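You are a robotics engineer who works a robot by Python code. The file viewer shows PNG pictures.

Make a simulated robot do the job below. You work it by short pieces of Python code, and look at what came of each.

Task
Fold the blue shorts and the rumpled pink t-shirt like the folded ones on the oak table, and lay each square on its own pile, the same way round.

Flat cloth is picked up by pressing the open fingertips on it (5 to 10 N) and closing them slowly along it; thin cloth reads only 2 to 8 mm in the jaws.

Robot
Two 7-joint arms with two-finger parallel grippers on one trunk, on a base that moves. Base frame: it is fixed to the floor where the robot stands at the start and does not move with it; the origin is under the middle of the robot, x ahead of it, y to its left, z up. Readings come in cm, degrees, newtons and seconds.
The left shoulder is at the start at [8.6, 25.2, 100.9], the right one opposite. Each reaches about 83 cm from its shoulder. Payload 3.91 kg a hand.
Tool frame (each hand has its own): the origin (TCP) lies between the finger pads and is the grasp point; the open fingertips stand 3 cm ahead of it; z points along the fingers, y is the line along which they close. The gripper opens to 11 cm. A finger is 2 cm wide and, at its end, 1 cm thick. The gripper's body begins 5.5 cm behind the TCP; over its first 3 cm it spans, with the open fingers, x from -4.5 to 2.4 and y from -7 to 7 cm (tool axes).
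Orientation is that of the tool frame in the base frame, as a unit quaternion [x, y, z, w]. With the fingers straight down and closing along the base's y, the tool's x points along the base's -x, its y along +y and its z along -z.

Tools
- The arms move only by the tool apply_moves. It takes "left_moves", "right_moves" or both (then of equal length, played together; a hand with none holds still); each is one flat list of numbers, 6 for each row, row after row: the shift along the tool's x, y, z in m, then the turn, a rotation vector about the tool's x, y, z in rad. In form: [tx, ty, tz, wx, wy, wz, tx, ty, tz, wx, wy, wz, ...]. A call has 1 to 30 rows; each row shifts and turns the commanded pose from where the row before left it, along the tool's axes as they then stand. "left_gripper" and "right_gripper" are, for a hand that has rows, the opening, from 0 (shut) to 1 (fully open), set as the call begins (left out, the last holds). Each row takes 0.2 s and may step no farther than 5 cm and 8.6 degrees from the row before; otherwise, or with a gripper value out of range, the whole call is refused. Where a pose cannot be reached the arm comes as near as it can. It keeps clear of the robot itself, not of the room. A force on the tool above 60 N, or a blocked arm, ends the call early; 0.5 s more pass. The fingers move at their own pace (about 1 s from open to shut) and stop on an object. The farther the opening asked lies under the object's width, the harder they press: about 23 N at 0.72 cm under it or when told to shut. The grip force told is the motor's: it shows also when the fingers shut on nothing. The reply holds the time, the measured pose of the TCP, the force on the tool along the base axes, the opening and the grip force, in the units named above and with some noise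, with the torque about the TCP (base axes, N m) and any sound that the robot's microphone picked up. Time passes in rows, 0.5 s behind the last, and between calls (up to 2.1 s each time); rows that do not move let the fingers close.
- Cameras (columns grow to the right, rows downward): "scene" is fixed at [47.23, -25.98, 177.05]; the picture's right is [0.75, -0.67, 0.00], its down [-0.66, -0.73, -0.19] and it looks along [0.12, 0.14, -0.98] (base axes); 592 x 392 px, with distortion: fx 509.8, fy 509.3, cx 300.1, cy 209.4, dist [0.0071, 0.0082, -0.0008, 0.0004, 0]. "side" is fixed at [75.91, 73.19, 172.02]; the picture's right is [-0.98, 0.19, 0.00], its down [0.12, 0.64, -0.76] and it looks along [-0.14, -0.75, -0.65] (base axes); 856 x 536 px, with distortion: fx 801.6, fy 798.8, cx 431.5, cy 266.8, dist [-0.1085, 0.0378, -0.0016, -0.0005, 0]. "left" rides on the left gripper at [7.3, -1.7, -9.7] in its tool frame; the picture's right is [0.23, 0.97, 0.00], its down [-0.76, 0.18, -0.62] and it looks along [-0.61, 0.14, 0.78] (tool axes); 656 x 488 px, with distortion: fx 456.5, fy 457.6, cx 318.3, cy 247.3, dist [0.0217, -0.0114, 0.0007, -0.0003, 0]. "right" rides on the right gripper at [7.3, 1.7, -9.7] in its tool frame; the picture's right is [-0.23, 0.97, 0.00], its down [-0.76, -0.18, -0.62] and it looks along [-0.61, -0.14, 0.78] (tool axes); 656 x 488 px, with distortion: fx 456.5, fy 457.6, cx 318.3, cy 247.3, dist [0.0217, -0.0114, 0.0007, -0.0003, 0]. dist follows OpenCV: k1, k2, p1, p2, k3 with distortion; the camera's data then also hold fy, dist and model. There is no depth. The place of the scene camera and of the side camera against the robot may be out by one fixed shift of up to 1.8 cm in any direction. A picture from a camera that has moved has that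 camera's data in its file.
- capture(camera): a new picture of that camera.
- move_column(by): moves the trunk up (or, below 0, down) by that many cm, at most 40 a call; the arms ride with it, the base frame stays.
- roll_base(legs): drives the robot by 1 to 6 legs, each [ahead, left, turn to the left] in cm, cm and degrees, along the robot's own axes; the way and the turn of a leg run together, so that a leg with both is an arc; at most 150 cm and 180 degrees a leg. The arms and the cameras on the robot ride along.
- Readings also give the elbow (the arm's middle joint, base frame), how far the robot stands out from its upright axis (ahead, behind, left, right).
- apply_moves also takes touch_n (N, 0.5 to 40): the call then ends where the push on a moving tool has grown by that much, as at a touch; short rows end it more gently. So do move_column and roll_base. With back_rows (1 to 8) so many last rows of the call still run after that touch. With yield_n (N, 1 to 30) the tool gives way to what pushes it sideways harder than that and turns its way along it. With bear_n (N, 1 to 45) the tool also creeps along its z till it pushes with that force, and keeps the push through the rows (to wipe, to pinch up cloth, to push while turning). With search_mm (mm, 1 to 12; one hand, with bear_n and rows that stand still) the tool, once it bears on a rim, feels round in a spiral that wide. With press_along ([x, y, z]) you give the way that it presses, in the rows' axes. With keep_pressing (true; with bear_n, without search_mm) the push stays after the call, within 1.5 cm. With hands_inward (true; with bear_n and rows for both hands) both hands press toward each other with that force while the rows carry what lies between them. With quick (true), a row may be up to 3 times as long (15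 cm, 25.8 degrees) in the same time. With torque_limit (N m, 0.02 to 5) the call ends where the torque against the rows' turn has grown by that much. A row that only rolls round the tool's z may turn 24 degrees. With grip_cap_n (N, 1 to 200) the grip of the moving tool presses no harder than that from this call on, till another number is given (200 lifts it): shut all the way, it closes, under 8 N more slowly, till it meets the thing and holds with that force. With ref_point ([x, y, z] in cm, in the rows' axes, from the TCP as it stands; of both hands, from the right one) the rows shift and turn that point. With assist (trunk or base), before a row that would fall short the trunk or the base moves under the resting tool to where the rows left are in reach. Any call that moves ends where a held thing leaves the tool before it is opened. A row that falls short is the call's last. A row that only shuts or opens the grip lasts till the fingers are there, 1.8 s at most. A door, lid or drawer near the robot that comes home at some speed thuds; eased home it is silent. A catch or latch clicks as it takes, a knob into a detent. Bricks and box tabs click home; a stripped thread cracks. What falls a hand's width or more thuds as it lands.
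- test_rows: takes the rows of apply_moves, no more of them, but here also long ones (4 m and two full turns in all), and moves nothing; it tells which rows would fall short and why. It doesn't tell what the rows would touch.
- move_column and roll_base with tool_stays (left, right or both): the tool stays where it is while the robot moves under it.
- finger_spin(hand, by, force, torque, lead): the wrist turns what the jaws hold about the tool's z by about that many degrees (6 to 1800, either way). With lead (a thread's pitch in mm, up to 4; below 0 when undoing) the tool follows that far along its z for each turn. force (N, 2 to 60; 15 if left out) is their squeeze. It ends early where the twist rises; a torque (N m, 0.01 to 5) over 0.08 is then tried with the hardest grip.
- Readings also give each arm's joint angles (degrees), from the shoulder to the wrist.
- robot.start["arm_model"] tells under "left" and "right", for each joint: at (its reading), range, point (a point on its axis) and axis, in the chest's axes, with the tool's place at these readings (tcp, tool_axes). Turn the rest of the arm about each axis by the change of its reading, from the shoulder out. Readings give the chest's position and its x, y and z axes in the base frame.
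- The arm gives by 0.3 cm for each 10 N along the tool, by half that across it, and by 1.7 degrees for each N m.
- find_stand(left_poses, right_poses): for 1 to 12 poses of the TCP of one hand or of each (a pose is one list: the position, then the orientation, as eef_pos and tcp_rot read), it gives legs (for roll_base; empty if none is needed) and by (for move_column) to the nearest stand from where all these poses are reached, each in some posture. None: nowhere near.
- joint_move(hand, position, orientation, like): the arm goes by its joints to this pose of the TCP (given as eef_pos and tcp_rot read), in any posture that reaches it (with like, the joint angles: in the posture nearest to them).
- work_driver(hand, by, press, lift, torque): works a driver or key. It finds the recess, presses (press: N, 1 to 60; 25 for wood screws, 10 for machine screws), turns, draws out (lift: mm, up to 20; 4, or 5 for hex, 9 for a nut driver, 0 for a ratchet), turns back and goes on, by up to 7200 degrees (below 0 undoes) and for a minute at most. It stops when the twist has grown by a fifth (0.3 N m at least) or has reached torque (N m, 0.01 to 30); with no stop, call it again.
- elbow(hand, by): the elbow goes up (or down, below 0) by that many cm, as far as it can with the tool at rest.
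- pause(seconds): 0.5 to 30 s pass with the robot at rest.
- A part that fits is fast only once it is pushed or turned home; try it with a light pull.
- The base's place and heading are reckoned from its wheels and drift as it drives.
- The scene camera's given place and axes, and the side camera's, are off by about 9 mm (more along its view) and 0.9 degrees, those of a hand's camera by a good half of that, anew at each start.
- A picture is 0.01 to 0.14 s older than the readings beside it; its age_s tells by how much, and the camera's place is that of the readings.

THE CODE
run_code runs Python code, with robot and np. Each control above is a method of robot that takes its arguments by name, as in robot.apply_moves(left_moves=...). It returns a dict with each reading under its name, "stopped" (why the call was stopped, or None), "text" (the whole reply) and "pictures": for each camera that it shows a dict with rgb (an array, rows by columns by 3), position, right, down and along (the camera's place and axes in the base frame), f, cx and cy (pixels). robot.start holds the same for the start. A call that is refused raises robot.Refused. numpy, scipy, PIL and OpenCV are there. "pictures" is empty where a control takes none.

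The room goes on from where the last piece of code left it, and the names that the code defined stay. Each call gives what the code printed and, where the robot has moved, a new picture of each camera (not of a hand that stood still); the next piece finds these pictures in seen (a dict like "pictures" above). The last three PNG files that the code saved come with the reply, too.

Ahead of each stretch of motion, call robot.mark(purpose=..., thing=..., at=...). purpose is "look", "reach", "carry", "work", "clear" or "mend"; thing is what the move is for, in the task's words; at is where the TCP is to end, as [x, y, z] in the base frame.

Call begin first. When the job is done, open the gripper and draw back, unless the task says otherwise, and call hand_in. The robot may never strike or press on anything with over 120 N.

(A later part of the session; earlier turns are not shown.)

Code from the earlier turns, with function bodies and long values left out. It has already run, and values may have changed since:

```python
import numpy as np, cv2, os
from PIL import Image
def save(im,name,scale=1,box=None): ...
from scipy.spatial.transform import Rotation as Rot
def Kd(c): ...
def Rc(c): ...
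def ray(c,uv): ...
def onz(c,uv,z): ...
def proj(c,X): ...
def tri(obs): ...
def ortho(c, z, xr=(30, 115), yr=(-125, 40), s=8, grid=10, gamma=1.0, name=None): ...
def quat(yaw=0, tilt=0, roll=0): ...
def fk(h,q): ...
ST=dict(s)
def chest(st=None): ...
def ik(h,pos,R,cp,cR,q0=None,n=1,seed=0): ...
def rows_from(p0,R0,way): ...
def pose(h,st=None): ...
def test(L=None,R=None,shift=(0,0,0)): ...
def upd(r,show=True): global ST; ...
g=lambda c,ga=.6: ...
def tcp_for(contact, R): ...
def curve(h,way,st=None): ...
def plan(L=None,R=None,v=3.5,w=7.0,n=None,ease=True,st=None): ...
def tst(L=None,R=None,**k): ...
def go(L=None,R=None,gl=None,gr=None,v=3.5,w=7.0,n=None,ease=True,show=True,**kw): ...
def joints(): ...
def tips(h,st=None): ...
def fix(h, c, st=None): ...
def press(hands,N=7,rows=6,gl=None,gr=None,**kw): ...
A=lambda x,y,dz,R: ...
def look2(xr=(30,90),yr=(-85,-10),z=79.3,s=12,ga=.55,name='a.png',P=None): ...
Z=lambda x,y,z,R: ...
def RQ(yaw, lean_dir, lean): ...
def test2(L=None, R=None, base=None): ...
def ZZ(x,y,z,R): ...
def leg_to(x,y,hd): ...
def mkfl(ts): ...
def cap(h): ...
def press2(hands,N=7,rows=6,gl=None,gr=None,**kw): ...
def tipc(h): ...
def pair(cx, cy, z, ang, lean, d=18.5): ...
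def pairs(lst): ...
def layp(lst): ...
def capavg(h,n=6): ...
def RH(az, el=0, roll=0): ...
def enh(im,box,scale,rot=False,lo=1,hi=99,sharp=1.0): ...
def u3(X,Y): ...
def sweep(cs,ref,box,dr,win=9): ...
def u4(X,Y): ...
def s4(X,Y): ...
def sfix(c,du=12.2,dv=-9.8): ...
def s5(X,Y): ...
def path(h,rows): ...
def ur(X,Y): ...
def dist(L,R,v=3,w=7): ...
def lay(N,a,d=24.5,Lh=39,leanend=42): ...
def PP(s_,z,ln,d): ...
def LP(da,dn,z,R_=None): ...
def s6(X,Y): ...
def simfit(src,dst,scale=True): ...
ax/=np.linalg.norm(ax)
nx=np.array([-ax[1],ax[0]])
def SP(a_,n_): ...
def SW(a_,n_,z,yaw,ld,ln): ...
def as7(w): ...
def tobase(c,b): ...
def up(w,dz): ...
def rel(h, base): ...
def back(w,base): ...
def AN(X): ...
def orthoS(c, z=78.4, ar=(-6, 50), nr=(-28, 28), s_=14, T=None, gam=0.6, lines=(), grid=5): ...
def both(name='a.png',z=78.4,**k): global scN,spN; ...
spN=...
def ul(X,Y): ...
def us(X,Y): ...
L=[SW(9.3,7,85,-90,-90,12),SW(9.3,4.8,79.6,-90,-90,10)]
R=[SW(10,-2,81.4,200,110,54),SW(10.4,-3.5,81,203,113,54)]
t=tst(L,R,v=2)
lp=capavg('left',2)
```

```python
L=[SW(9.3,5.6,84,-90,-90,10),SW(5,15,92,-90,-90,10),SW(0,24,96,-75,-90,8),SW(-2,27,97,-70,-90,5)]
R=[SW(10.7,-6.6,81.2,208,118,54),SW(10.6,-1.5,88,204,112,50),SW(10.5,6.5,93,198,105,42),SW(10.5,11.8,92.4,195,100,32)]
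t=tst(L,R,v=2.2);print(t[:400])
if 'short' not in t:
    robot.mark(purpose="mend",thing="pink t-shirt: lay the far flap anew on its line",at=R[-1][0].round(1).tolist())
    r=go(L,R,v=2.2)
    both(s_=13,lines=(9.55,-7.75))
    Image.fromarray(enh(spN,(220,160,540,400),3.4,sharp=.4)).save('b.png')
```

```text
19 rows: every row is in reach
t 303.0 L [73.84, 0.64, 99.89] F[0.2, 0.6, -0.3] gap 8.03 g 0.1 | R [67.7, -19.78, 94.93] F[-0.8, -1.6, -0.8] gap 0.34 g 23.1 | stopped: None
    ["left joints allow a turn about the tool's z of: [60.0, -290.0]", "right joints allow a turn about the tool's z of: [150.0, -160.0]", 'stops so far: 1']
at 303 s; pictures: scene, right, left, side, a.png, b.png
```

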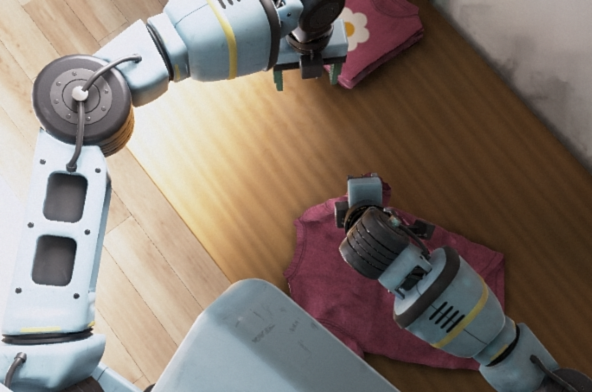

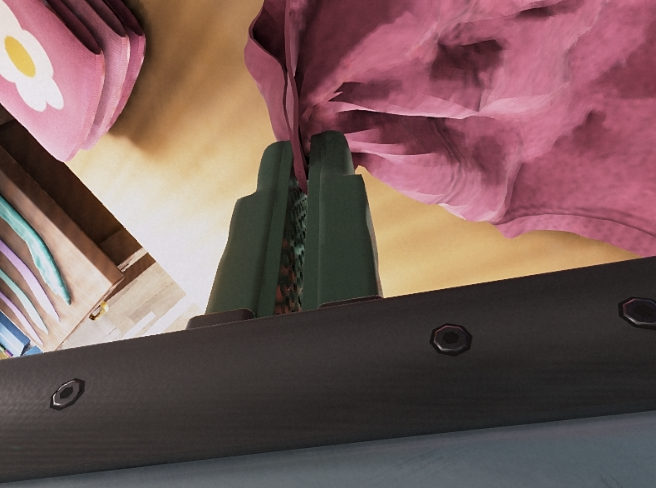

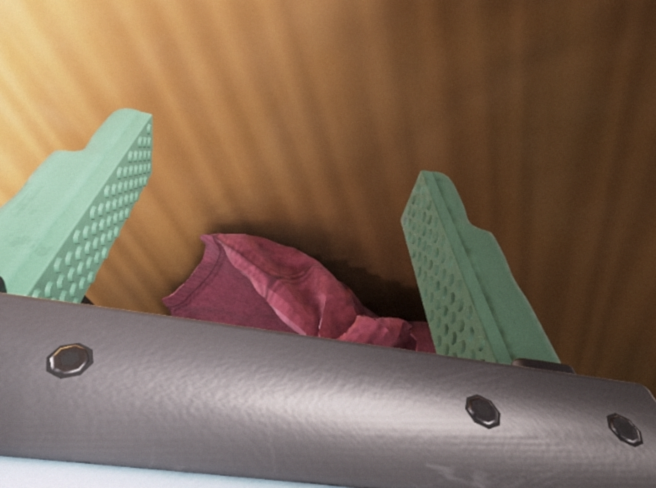

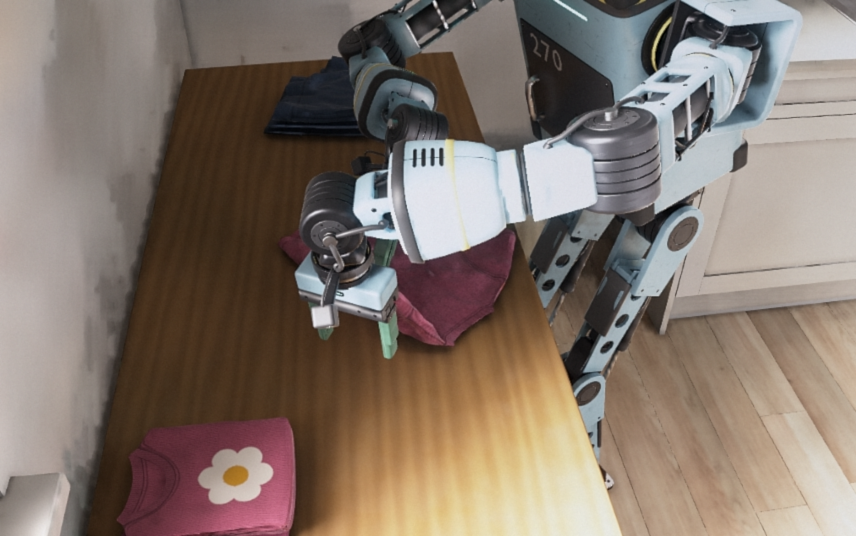

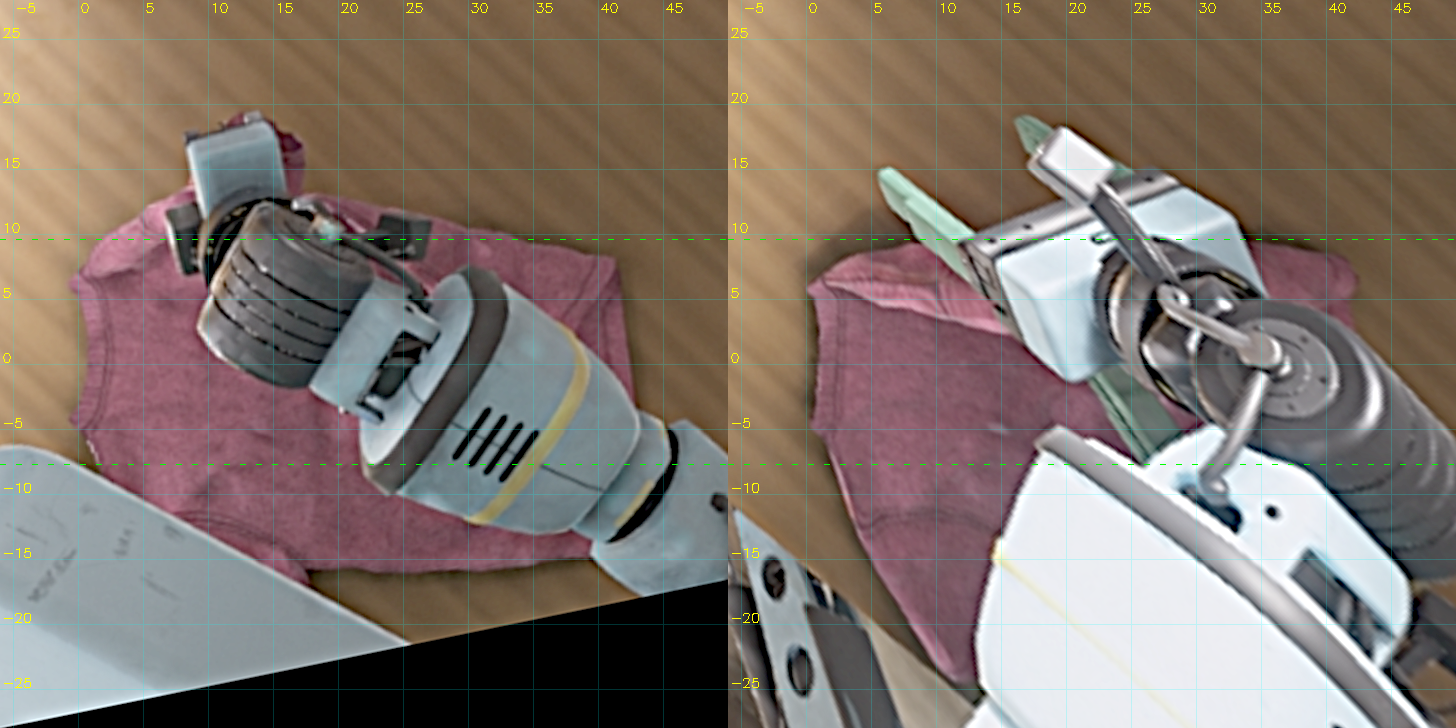

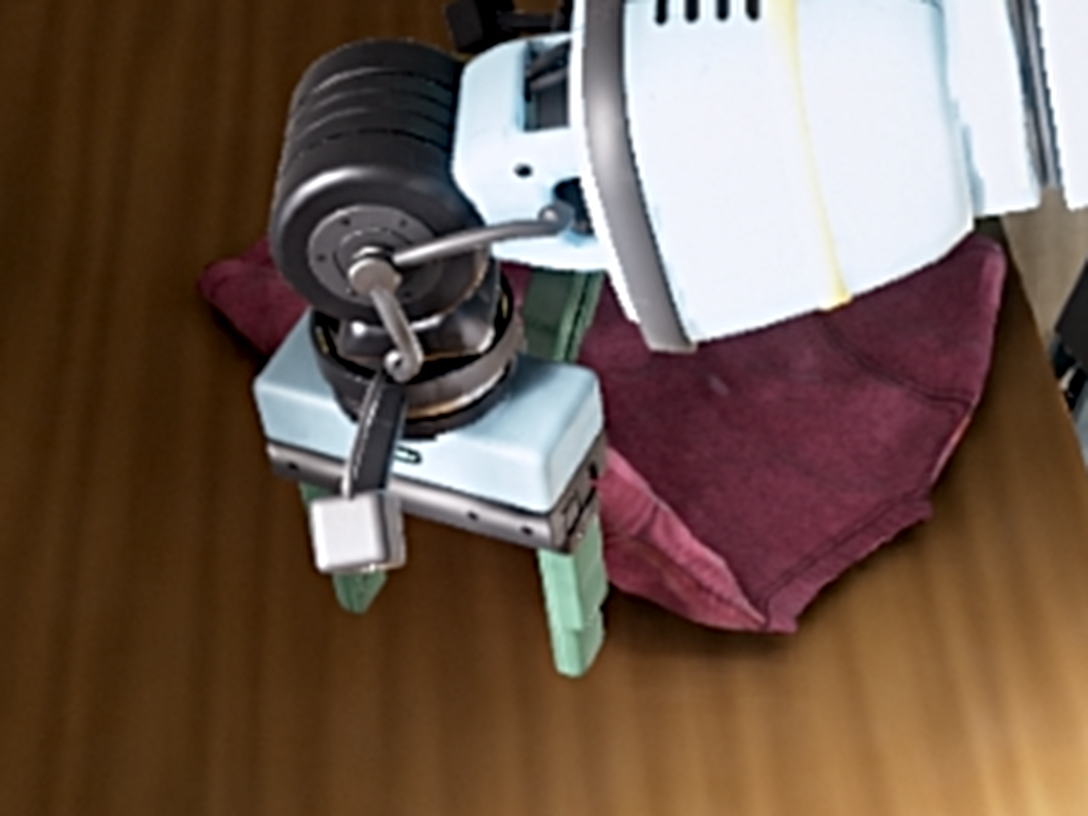

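```python
R=[SW(10.7,12.8,89.6,195,100,30),SW(10.6,8.8,89.9,198,105,38),SW(10.5,3.2,86,204,112,48),SW(10.4,-1.8,81.8,208,118,54)]
t=tst(None,R,v=1.8);print(t[:400])
if 'short' not in t:
    r=go(None,R,v=1.8)
    both(s_=13,lines=(9.45,-7.85))
    Image.fromarray(enh(capavg('left',2),(100,150,500,360),3.2,sharp=.4)).save('b.png')
```

```text
14 rows: every row is in reach
t 306.3 L [73.83, 0.64, 99.88] F[0.3, 0.5, 0.0] gap 8.03 g 0.1 | R [56.69, -28.75, 83.59] F[-0.1, -2.1, -1.5] gap 0.34 g 22.4 | stopped: None
    ["right joints allow a turn about the tool's z of: [160.0, -210.0]", 'stops so far: 1']
at 307 s; pictures: scene, right, side, a.png, b.png
```

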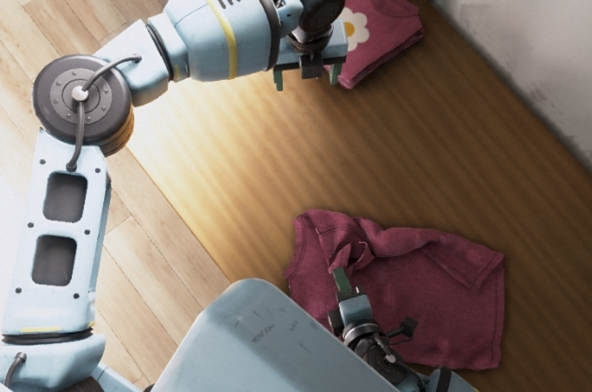

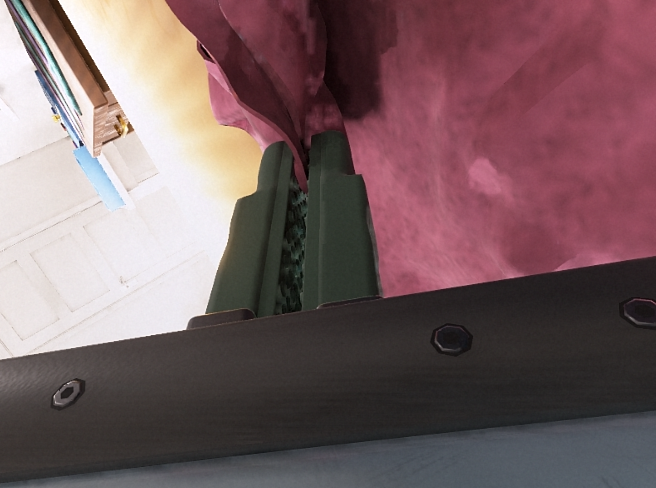

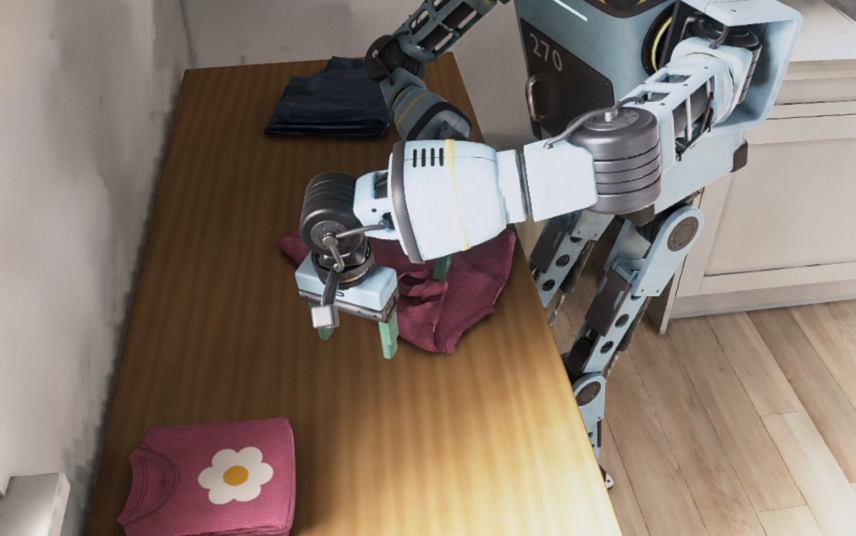

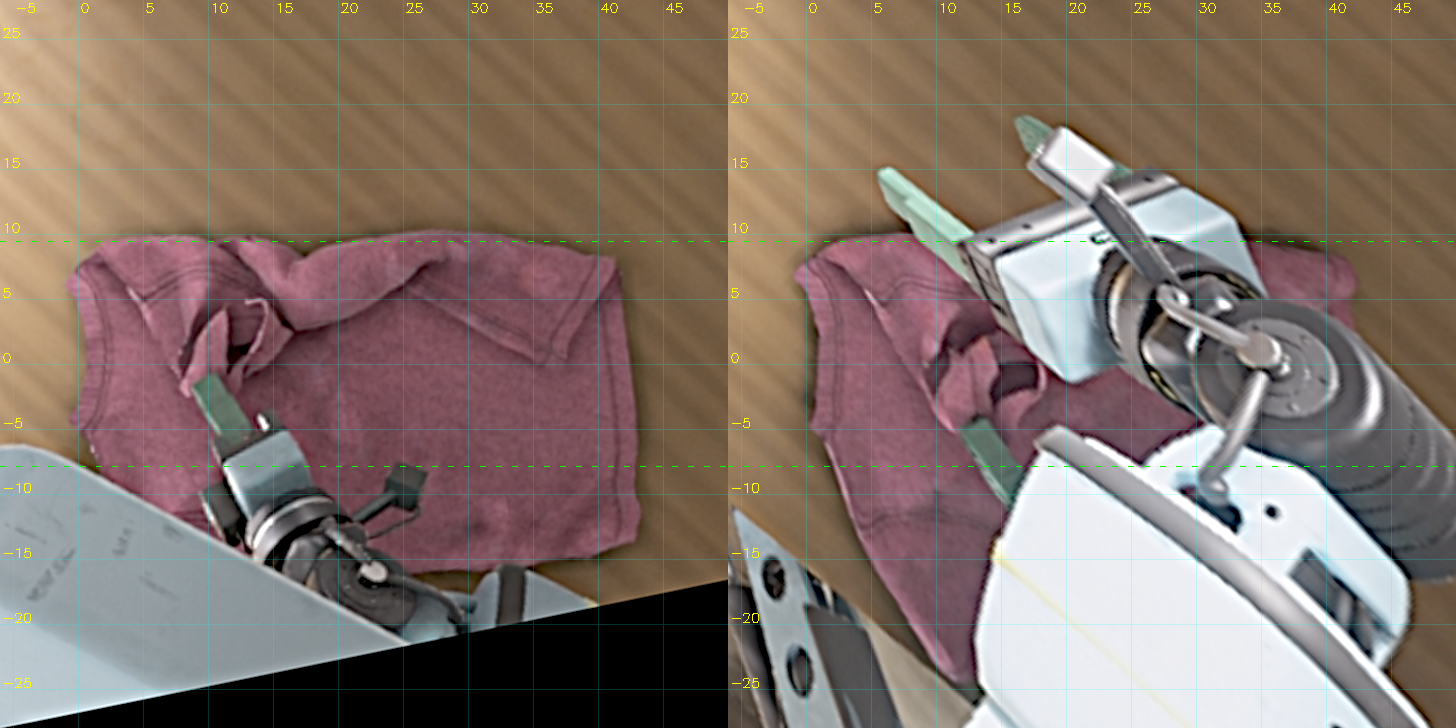

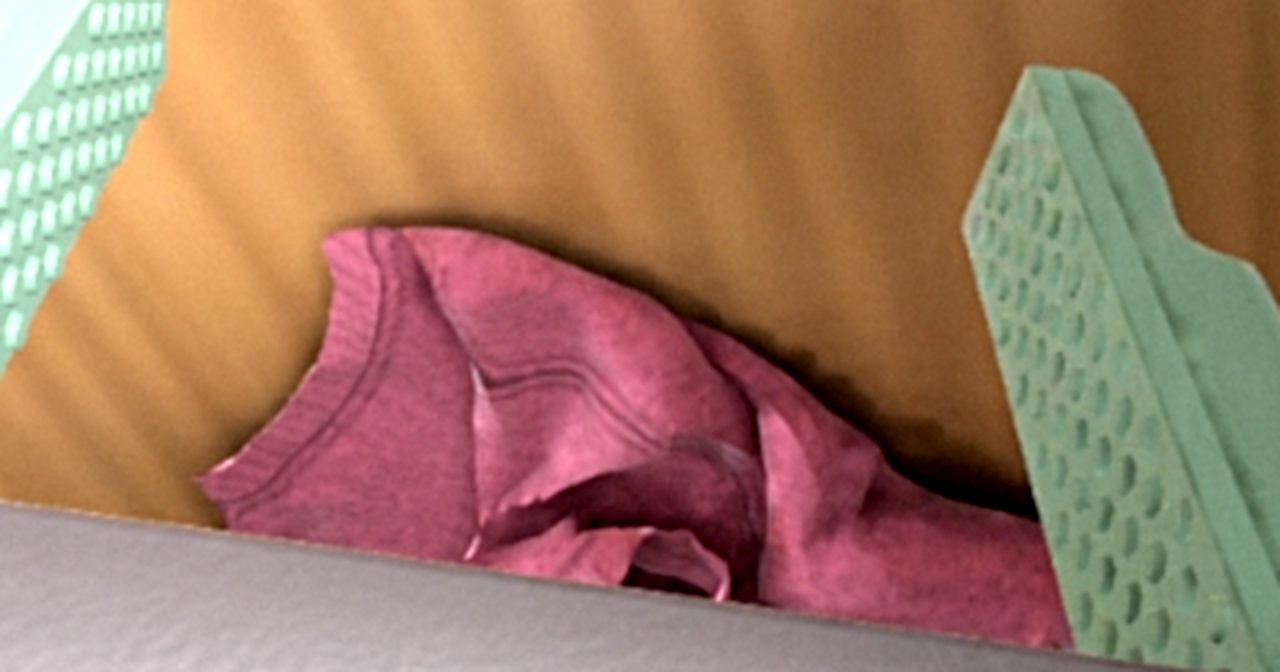

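```python
L=[SW(4,16,90,-82,-90,8),SW(10.6,7.5,84,-92,-90,10),SW(10.8,5.9,79.7,-92,-90,10)]
R=[SW(10.4,-2.2,81.7,208,118,54),SW(10.4,-2.6,81.4,208,118,54),SW(10.4,-2.9,81.2,208,118,54)]
t=tst(L,R,v=3);print(t[:300])
if 'short' not in t:
    r=go(L,R,gl=10,v=3)
    r=press(['left'],6,5,keep_pressing=True)
    print(tipc('left'))
    r=go(None,[SW(10.2,-4.9,80.4,208,118,54)],v=0.8,touch_n=2.5)
    print(AN(tipc('right')))
both(s_=13,lines=(9.45,-7.85))
Image.fromarray(enh(cap('right'),(0,0,540,300),2.2,sharp=.4)).save('c.png')
```

```text
13 rows: every row is in reach
t 309.7 L [64.68, -22.08, 82.58] F[0.5, 0.2, 0.5] gap 10.04 g 0.1 | R [55.86, -29.4, 82.97] F[0.1, -2.3, -1.3] gap 0.34 g 22.7 | stopped: None
    ["left joints allow a turn about the tool's z of: [70.0, -270.0]", "right joints allow a turn about the tool's z of: [160.0, -210.0]", 'stops so far: 1']
t 311.1 L [64.7, -22.06, 81.51] F[0.0, 0.2, 1.0] gap 10.04 g 0.2 | R [55.86, -29.39, 82.97] F[0.0, -2.3, -1.6] gap 0.34 g 22.5 | stopped: None
    ["left joints allow a turn about the tool's z of: [70.0, -270.0]", 'stops so far: 1']
[ 64.28 -22.37  78.56]
t 312.8 L [64.73, -22.11, 81.35] F[-0.1, -0.6, 5.3] gap 9.95 g 0.1 | R [54.15, -30.51, 82.12] F[1.0, -1.5, -1.9] gap 0.34 g 22.8 | stopped: None
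    ["right joints allow a turn about the tool's z of: [160.0, -210.0]", 'stops so far: 1']
[10.27 -4.9 ]
at 313 s; pictures: scene, right, left, side, a.png, c.png
```

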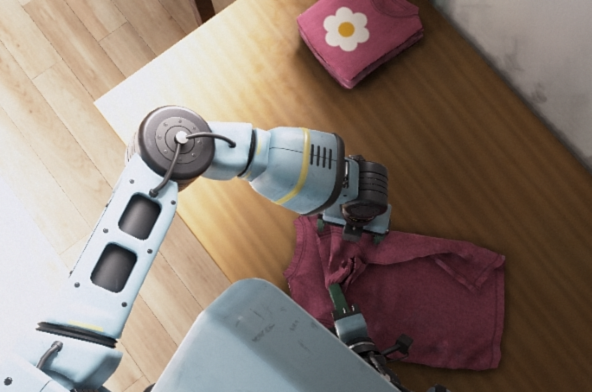

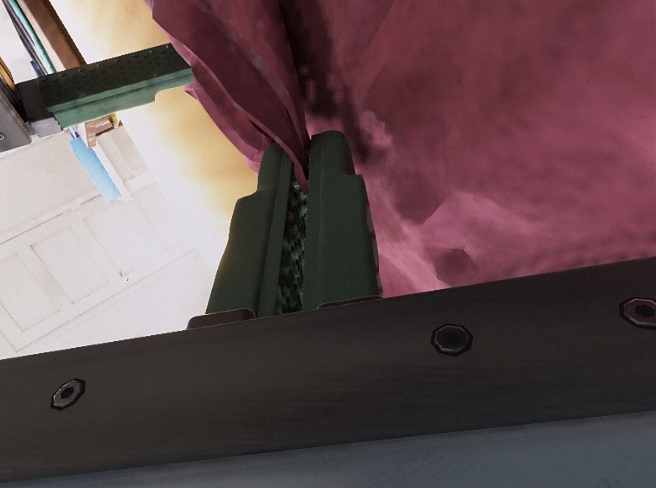

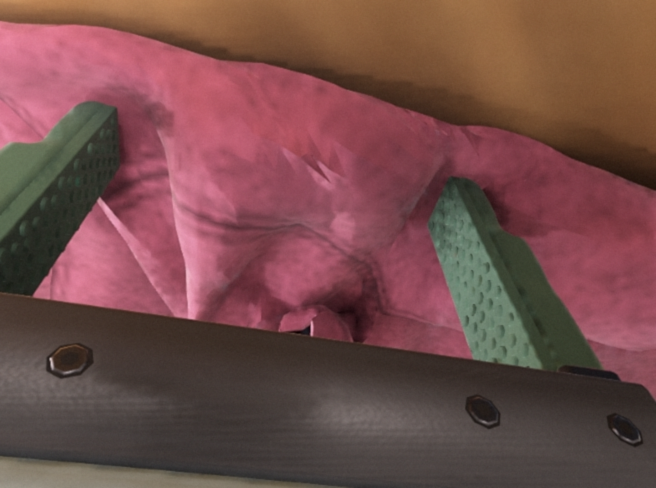

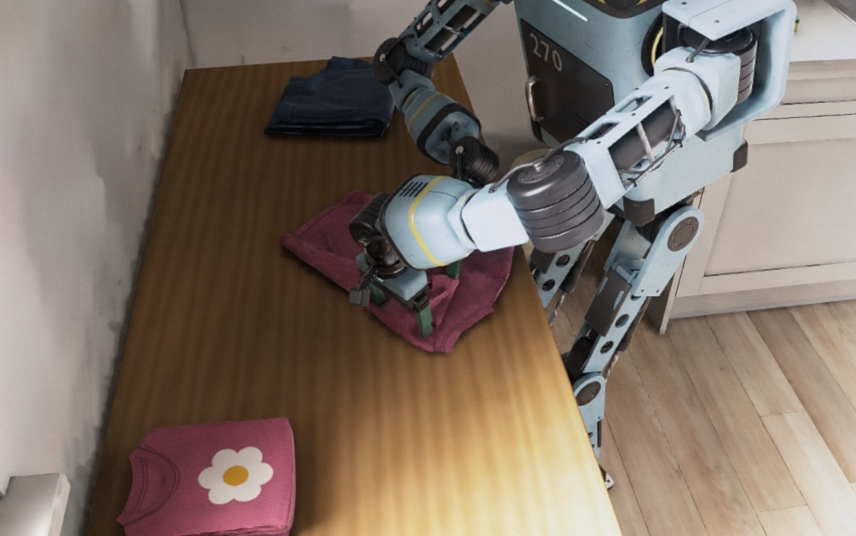

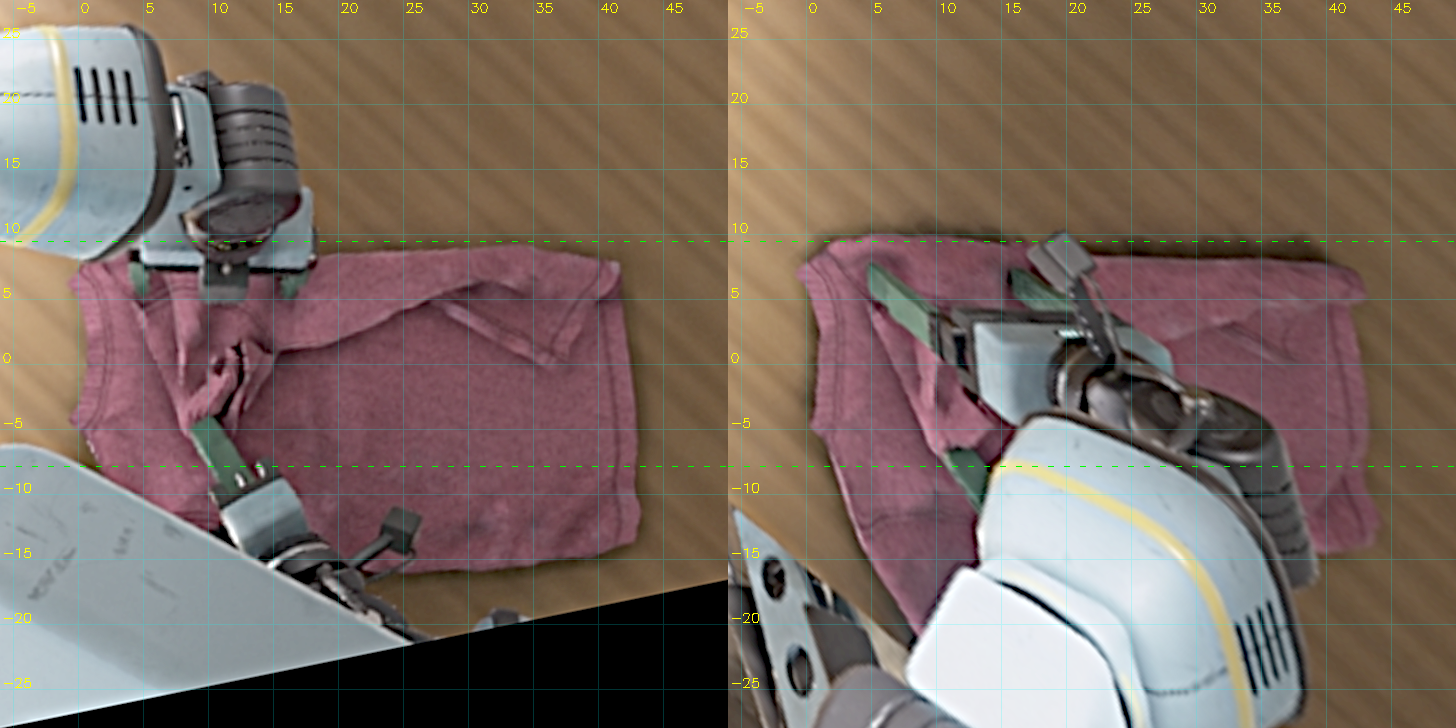

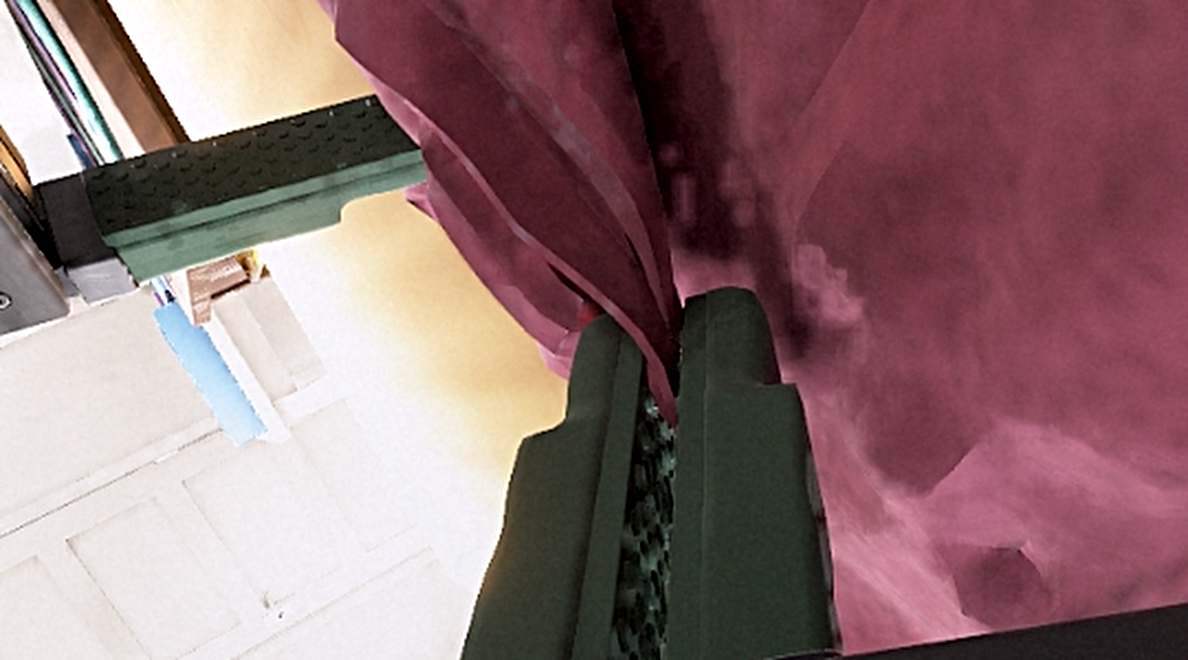

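```python
Pr,Rr=pose('right');tr=tipc('right');zr=Rr.apply([0,0,1])
Pl,Rl=pose('left')
f1=tipc('left')-np.r_[ax*5.5,0];Rt=Rot.from_rotvec(np.r_[-nx,0]*np.radians(11))
print((Rt.apply(np.r_[ax*11,0])).round(1))
Lt=(f1+Rt.apply(Pl-f1)+[0,0,0.05],Rt*Rl)
R=[ZZ(*(tr-zr*2.6+[0,0,.3]),Rr),SW(16,-8,86,200,110,45),SW(36.5,-1,86,185,90,15)]
L=[(Pl,Rl),(Pl,Rl),Lt]
t=tst(L,R,v=3);print(t[:300])
if 'short' not in t:
    robot.mark(purpose="mend",thing="pink t-shirt: hem corner of the far flap",at=R[-1][0].round(1).tolist())
    r=upd(robot.apply_moves(right_moves=[0.]*6*2,right_gripper=1.5/11))
    r=go(L[:2],R[:2],v=2.6)
    r=go(L[2:],R[2:],gr=3.6,v=3.2)
    both(s_=13,lines=(9.45,-7.85))
    rp=capavg('right',3);Image.fromarray(enh(rp,(60,0,600,340),2.3,sharp=.5)).save('c.png')
    Image.fromarray(orthoS(rp,78.6,ar=(15,48),nr=(-12,14),s_=30,gam=.8)).save('b.png')
```

```text
[ 6.4 -8.7  2.1]
13 rows: every row is in reach
t 313.7 L [64.74, -22.1, 81.35] F[0.1, -0.3, 5.1] gap 9.95 g 0.1 | R [54.1, -30.53, 82.14] F[-0.2, -2.2, -1.6] gap 1.46 g 0.0 | stopped: None
    ["right joints allow a turn about the tool's z of: [160.0, -210.0]", 'stops so far: 1']
t 315.4 L [64.74, -22.09, 81.35] F[0.0, 0.0, 5.1] gap 9.95 g 0.1 | R [54.87, -36.6, 88.13] F[-0.2, -1.8, -1.5] gap 1.46 g 0.0 | stopped: None
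    ["left joints allow a turn about the tool's z of: [70.0, -270.0]", "right joints allow a turn about the tool's z of: [180.0, -210.0]", 'stops so far: 1']
t 317.7 L [64.34, -21.54, 82.31] F[0.1, 0.3, 4.7] gap 9.98 g 0.0 | R [73.24, -47.59, 88.91] F[-0.8, -0.6, -0.4] gap 3.56 g 0.1 | stopped: None
    ["left joints allow a turn about the tool's z of: [70.0, -270.0]", "right joints allow a turn about the tool's z of: [280.0, -130.0]", 'stops so far: 1']
at 318 s; pictures: scene, right, left, side, a.png, c.png, b.png
```

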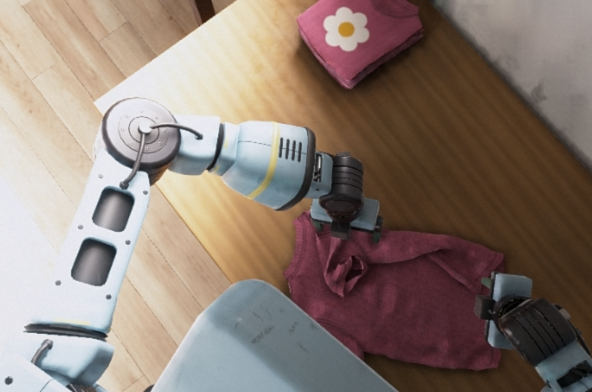

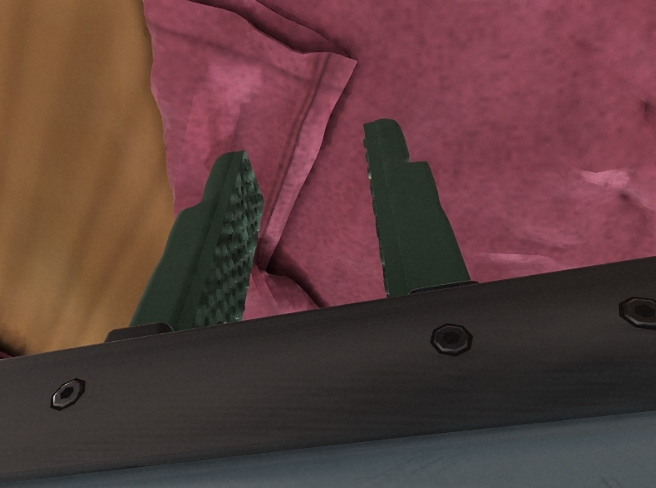

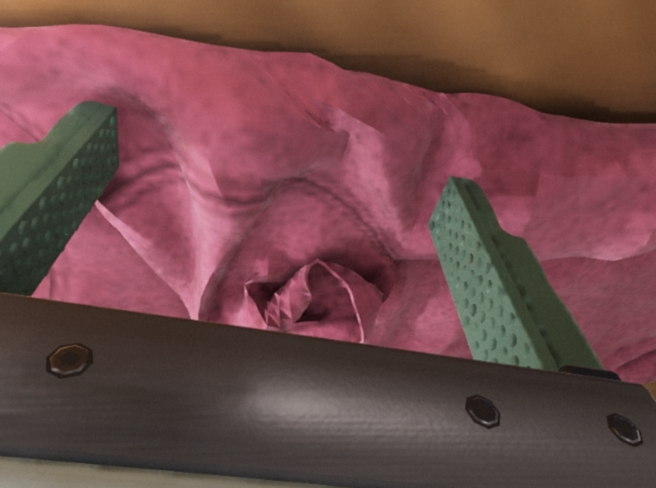

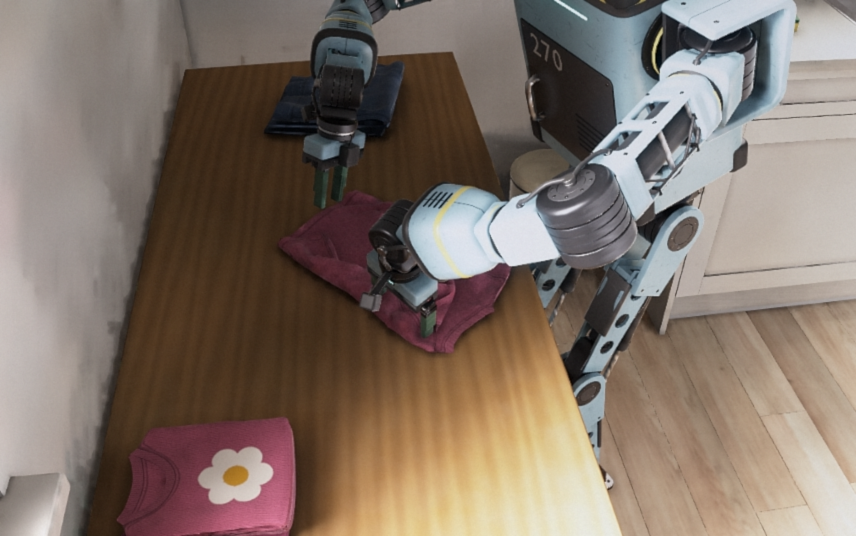

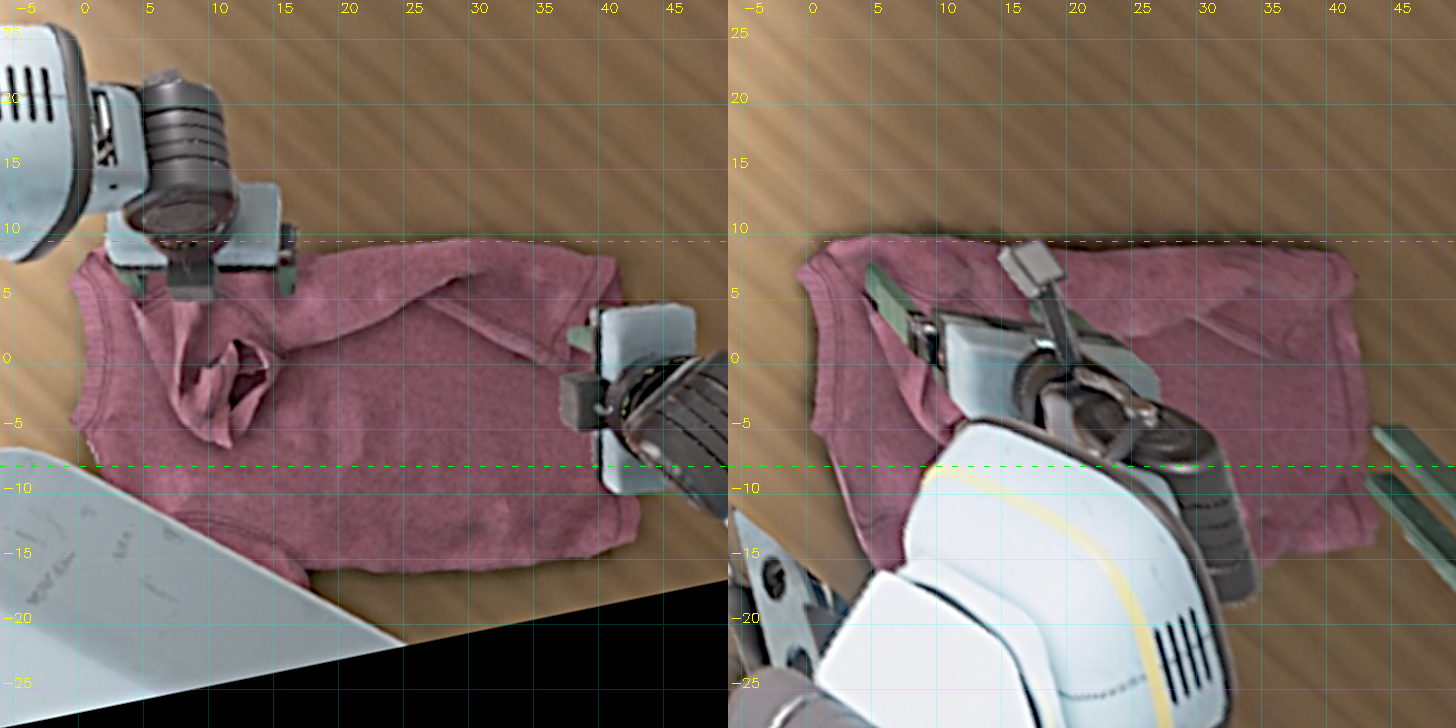

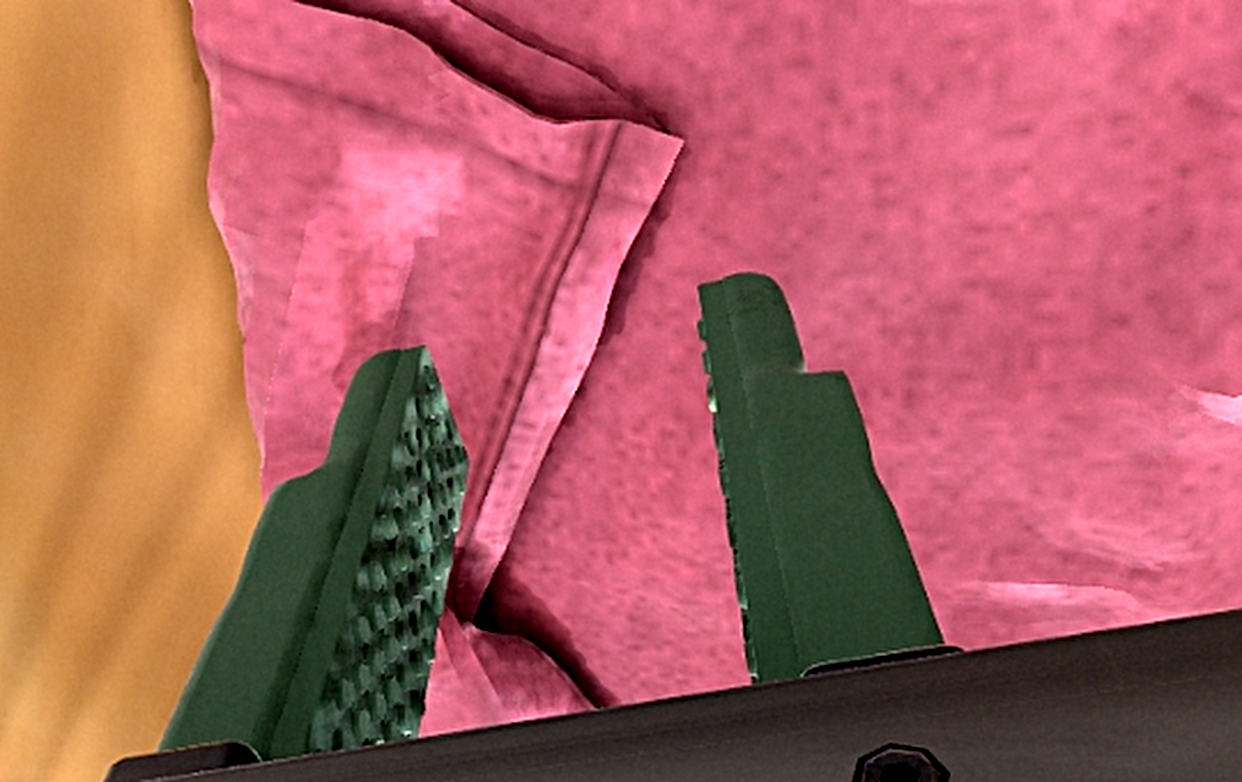

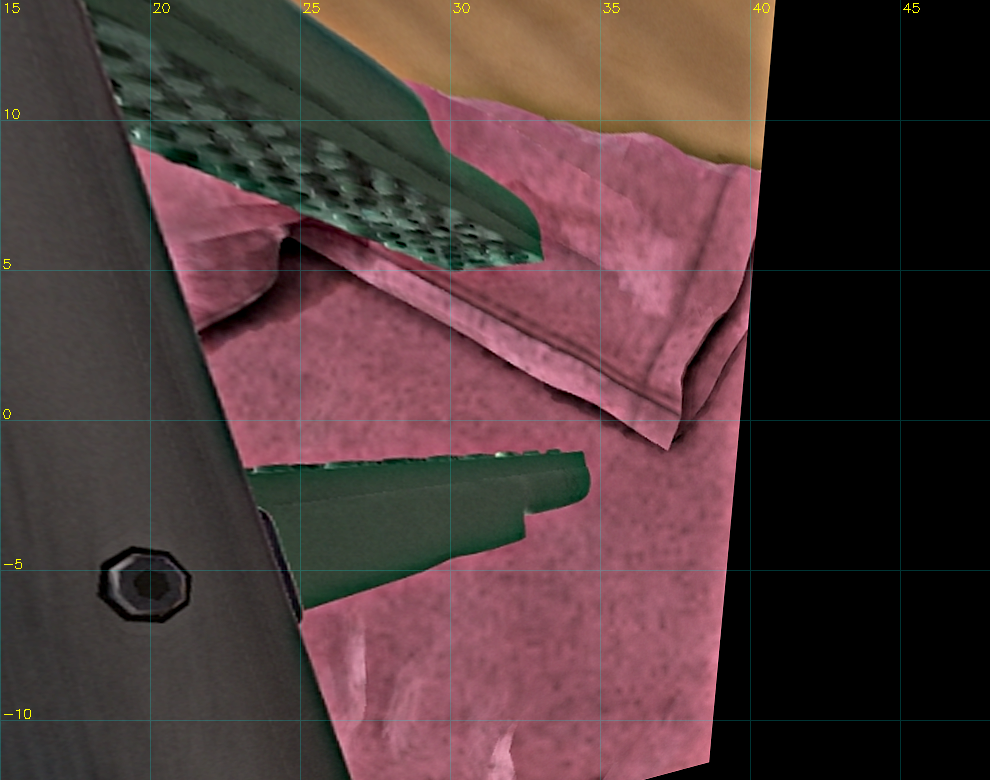

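```python
R=[SW(36.35,0.6,81.5,155,61,8),SW(36.35,0.8,79.0,151,61,5)]
t=tst(None,R,v=2);print(t[:300])
if 'short' not in t:
    r=go(None,R,gr=3.2,v=2)
    b1=enh(cap('right'),(130,0,490,300),2,sharp=.4)
    r=press(['right'],3,3);print(tipc('right'))
    b2=enh(cap('right'),(130,0,490,300),2,sharp=.4)
    Image.fromarray(np.hstack([b1,b2])).save('b.png')
```

```text
8 rows: every row is in reach
t 319.7 L [64.34, -21.54, 82.31] F[0.0, 0.3, 4.6] gap 9.98 g 0.0 | R [74.96, -46.03, 81.98] F[-0.4, -0.4, -0.2] gap 3.16 g 0.1 | stopped: None
    ["right joints allow a turn about the tool's z of: [250.0, -160.0]", 'stops so far: 1']
t 320.7 L [64.34, -21.54, 82.31] F[0.3, 0.7, 4.7] gap 9.98 g 0.1 | R [74.99, -46.03, 81.61] F[-0.1, -0.1, 1.7] gap 3.16 g 0.1 | stopped: None
    ["right joints allow a turn about the tool's z of: [250.0, -160.0]", 'stops so far: 1']
[ 75.26 -46.    78.62]
at 321 s; pictures: scene, right, side, b.png
```

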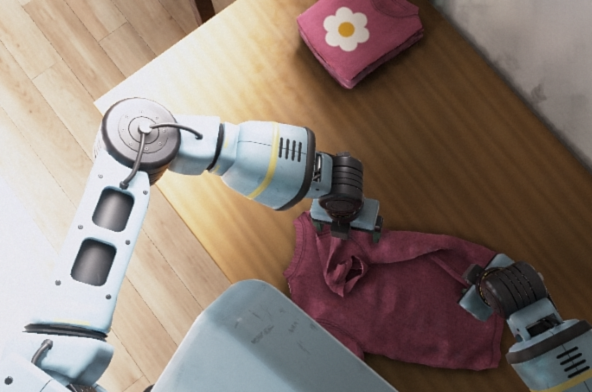

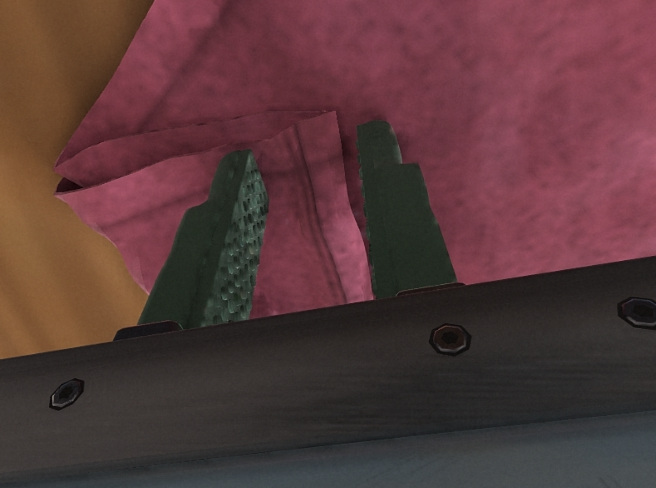

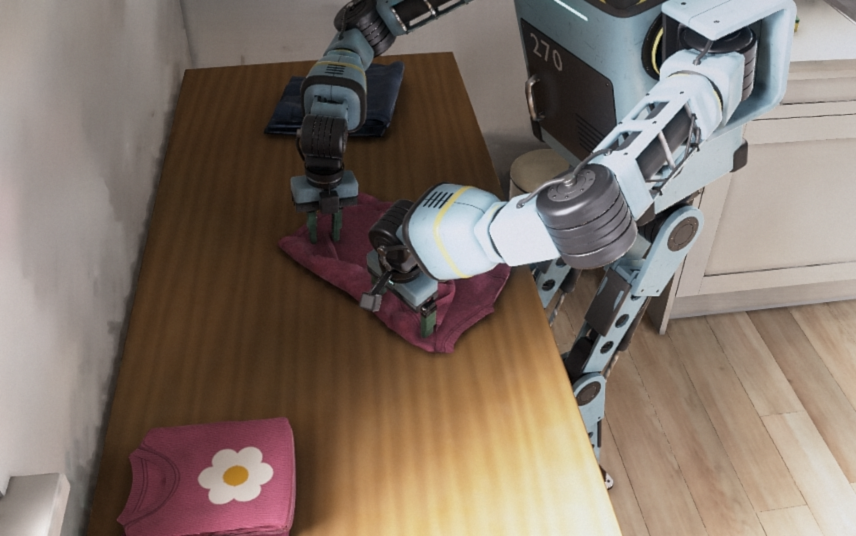

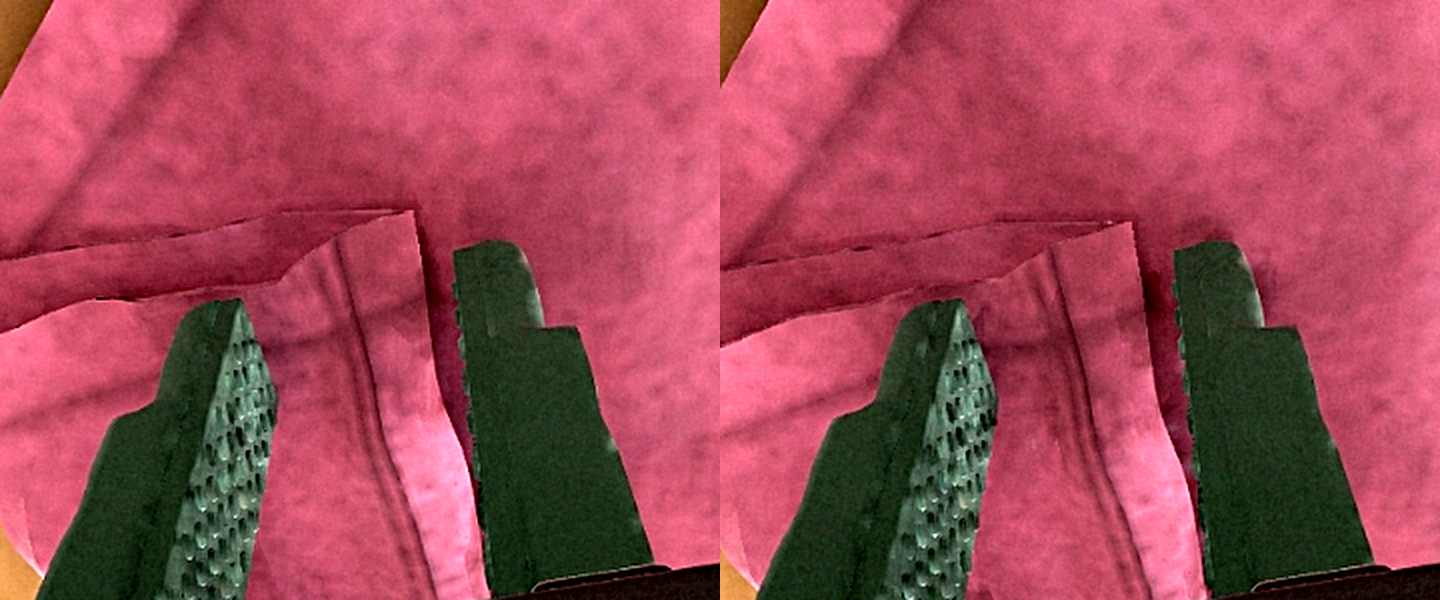

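```python
mm=np.array([np.cos(np.radians(61)),np.sin(np.radians(61))])
r=go(None,[SW(36.35+mm[0]*1.5,0.8+mm[1]*1.5,78.6,151,61,0)],gr=0,n=3,ease=False)
r=upd(robot.apply_moves(right_moves=[0.]*6*2))
b1=enh(cap('right'),(130,0,490,300),2,sharp=.4)
r=go(None,[SW(37.6,2.4,80.3,156,70,14)],v=1.2)
b2=enh(cap('right'),(130,0,490,300),2,sharp=.4)
Image.fromarray(np.hstack([b1,b2])).save('b.png')
both(s_=13,lines=(9.45,-7.85))
```

```text
t 321.8 L [64.32, -21.54, 82.31] F[0.5, 0.4, 5.1] gap 9.98 g 0.0 | R [76.65, -45.79, 81.69] F[-0.8, 0.0, 3.1] gap 0.37 g 3.9 | stopped: None
    ["right joints allow a turn about the tool's z of: [250.0, -140.0]", 'stops so far: 1']
t 322.2 L [64.33, -21.54, 82.31] F[0.1, 0.1, 4.9] gap 9.98 g 0.1 | R [76.66, -45.77, 81.69] F[-1.1, -0.1, 3.0] gap 0.37 g 4.1 | stopped: None
    ["right joints allow a turn about the tool's z of: [250.0, -140.0]", 'stops so far: 1']
t 323.7 L [64.34, -21.54, 82.31] F[0.0, 0.2, 4.6] gap 9.98 g 0.1 | R [76.55, -46.31, 83.08] F[-0.4, -0.5, -0.4] gap 0.31 g 3.1 | stopped: None
    ["right joints allow a turn about the tool's z of: [250.0, -160.0]", 'stops so far: 1']
at 324 s; pictures: scene, right, side, b.png, a.png
```

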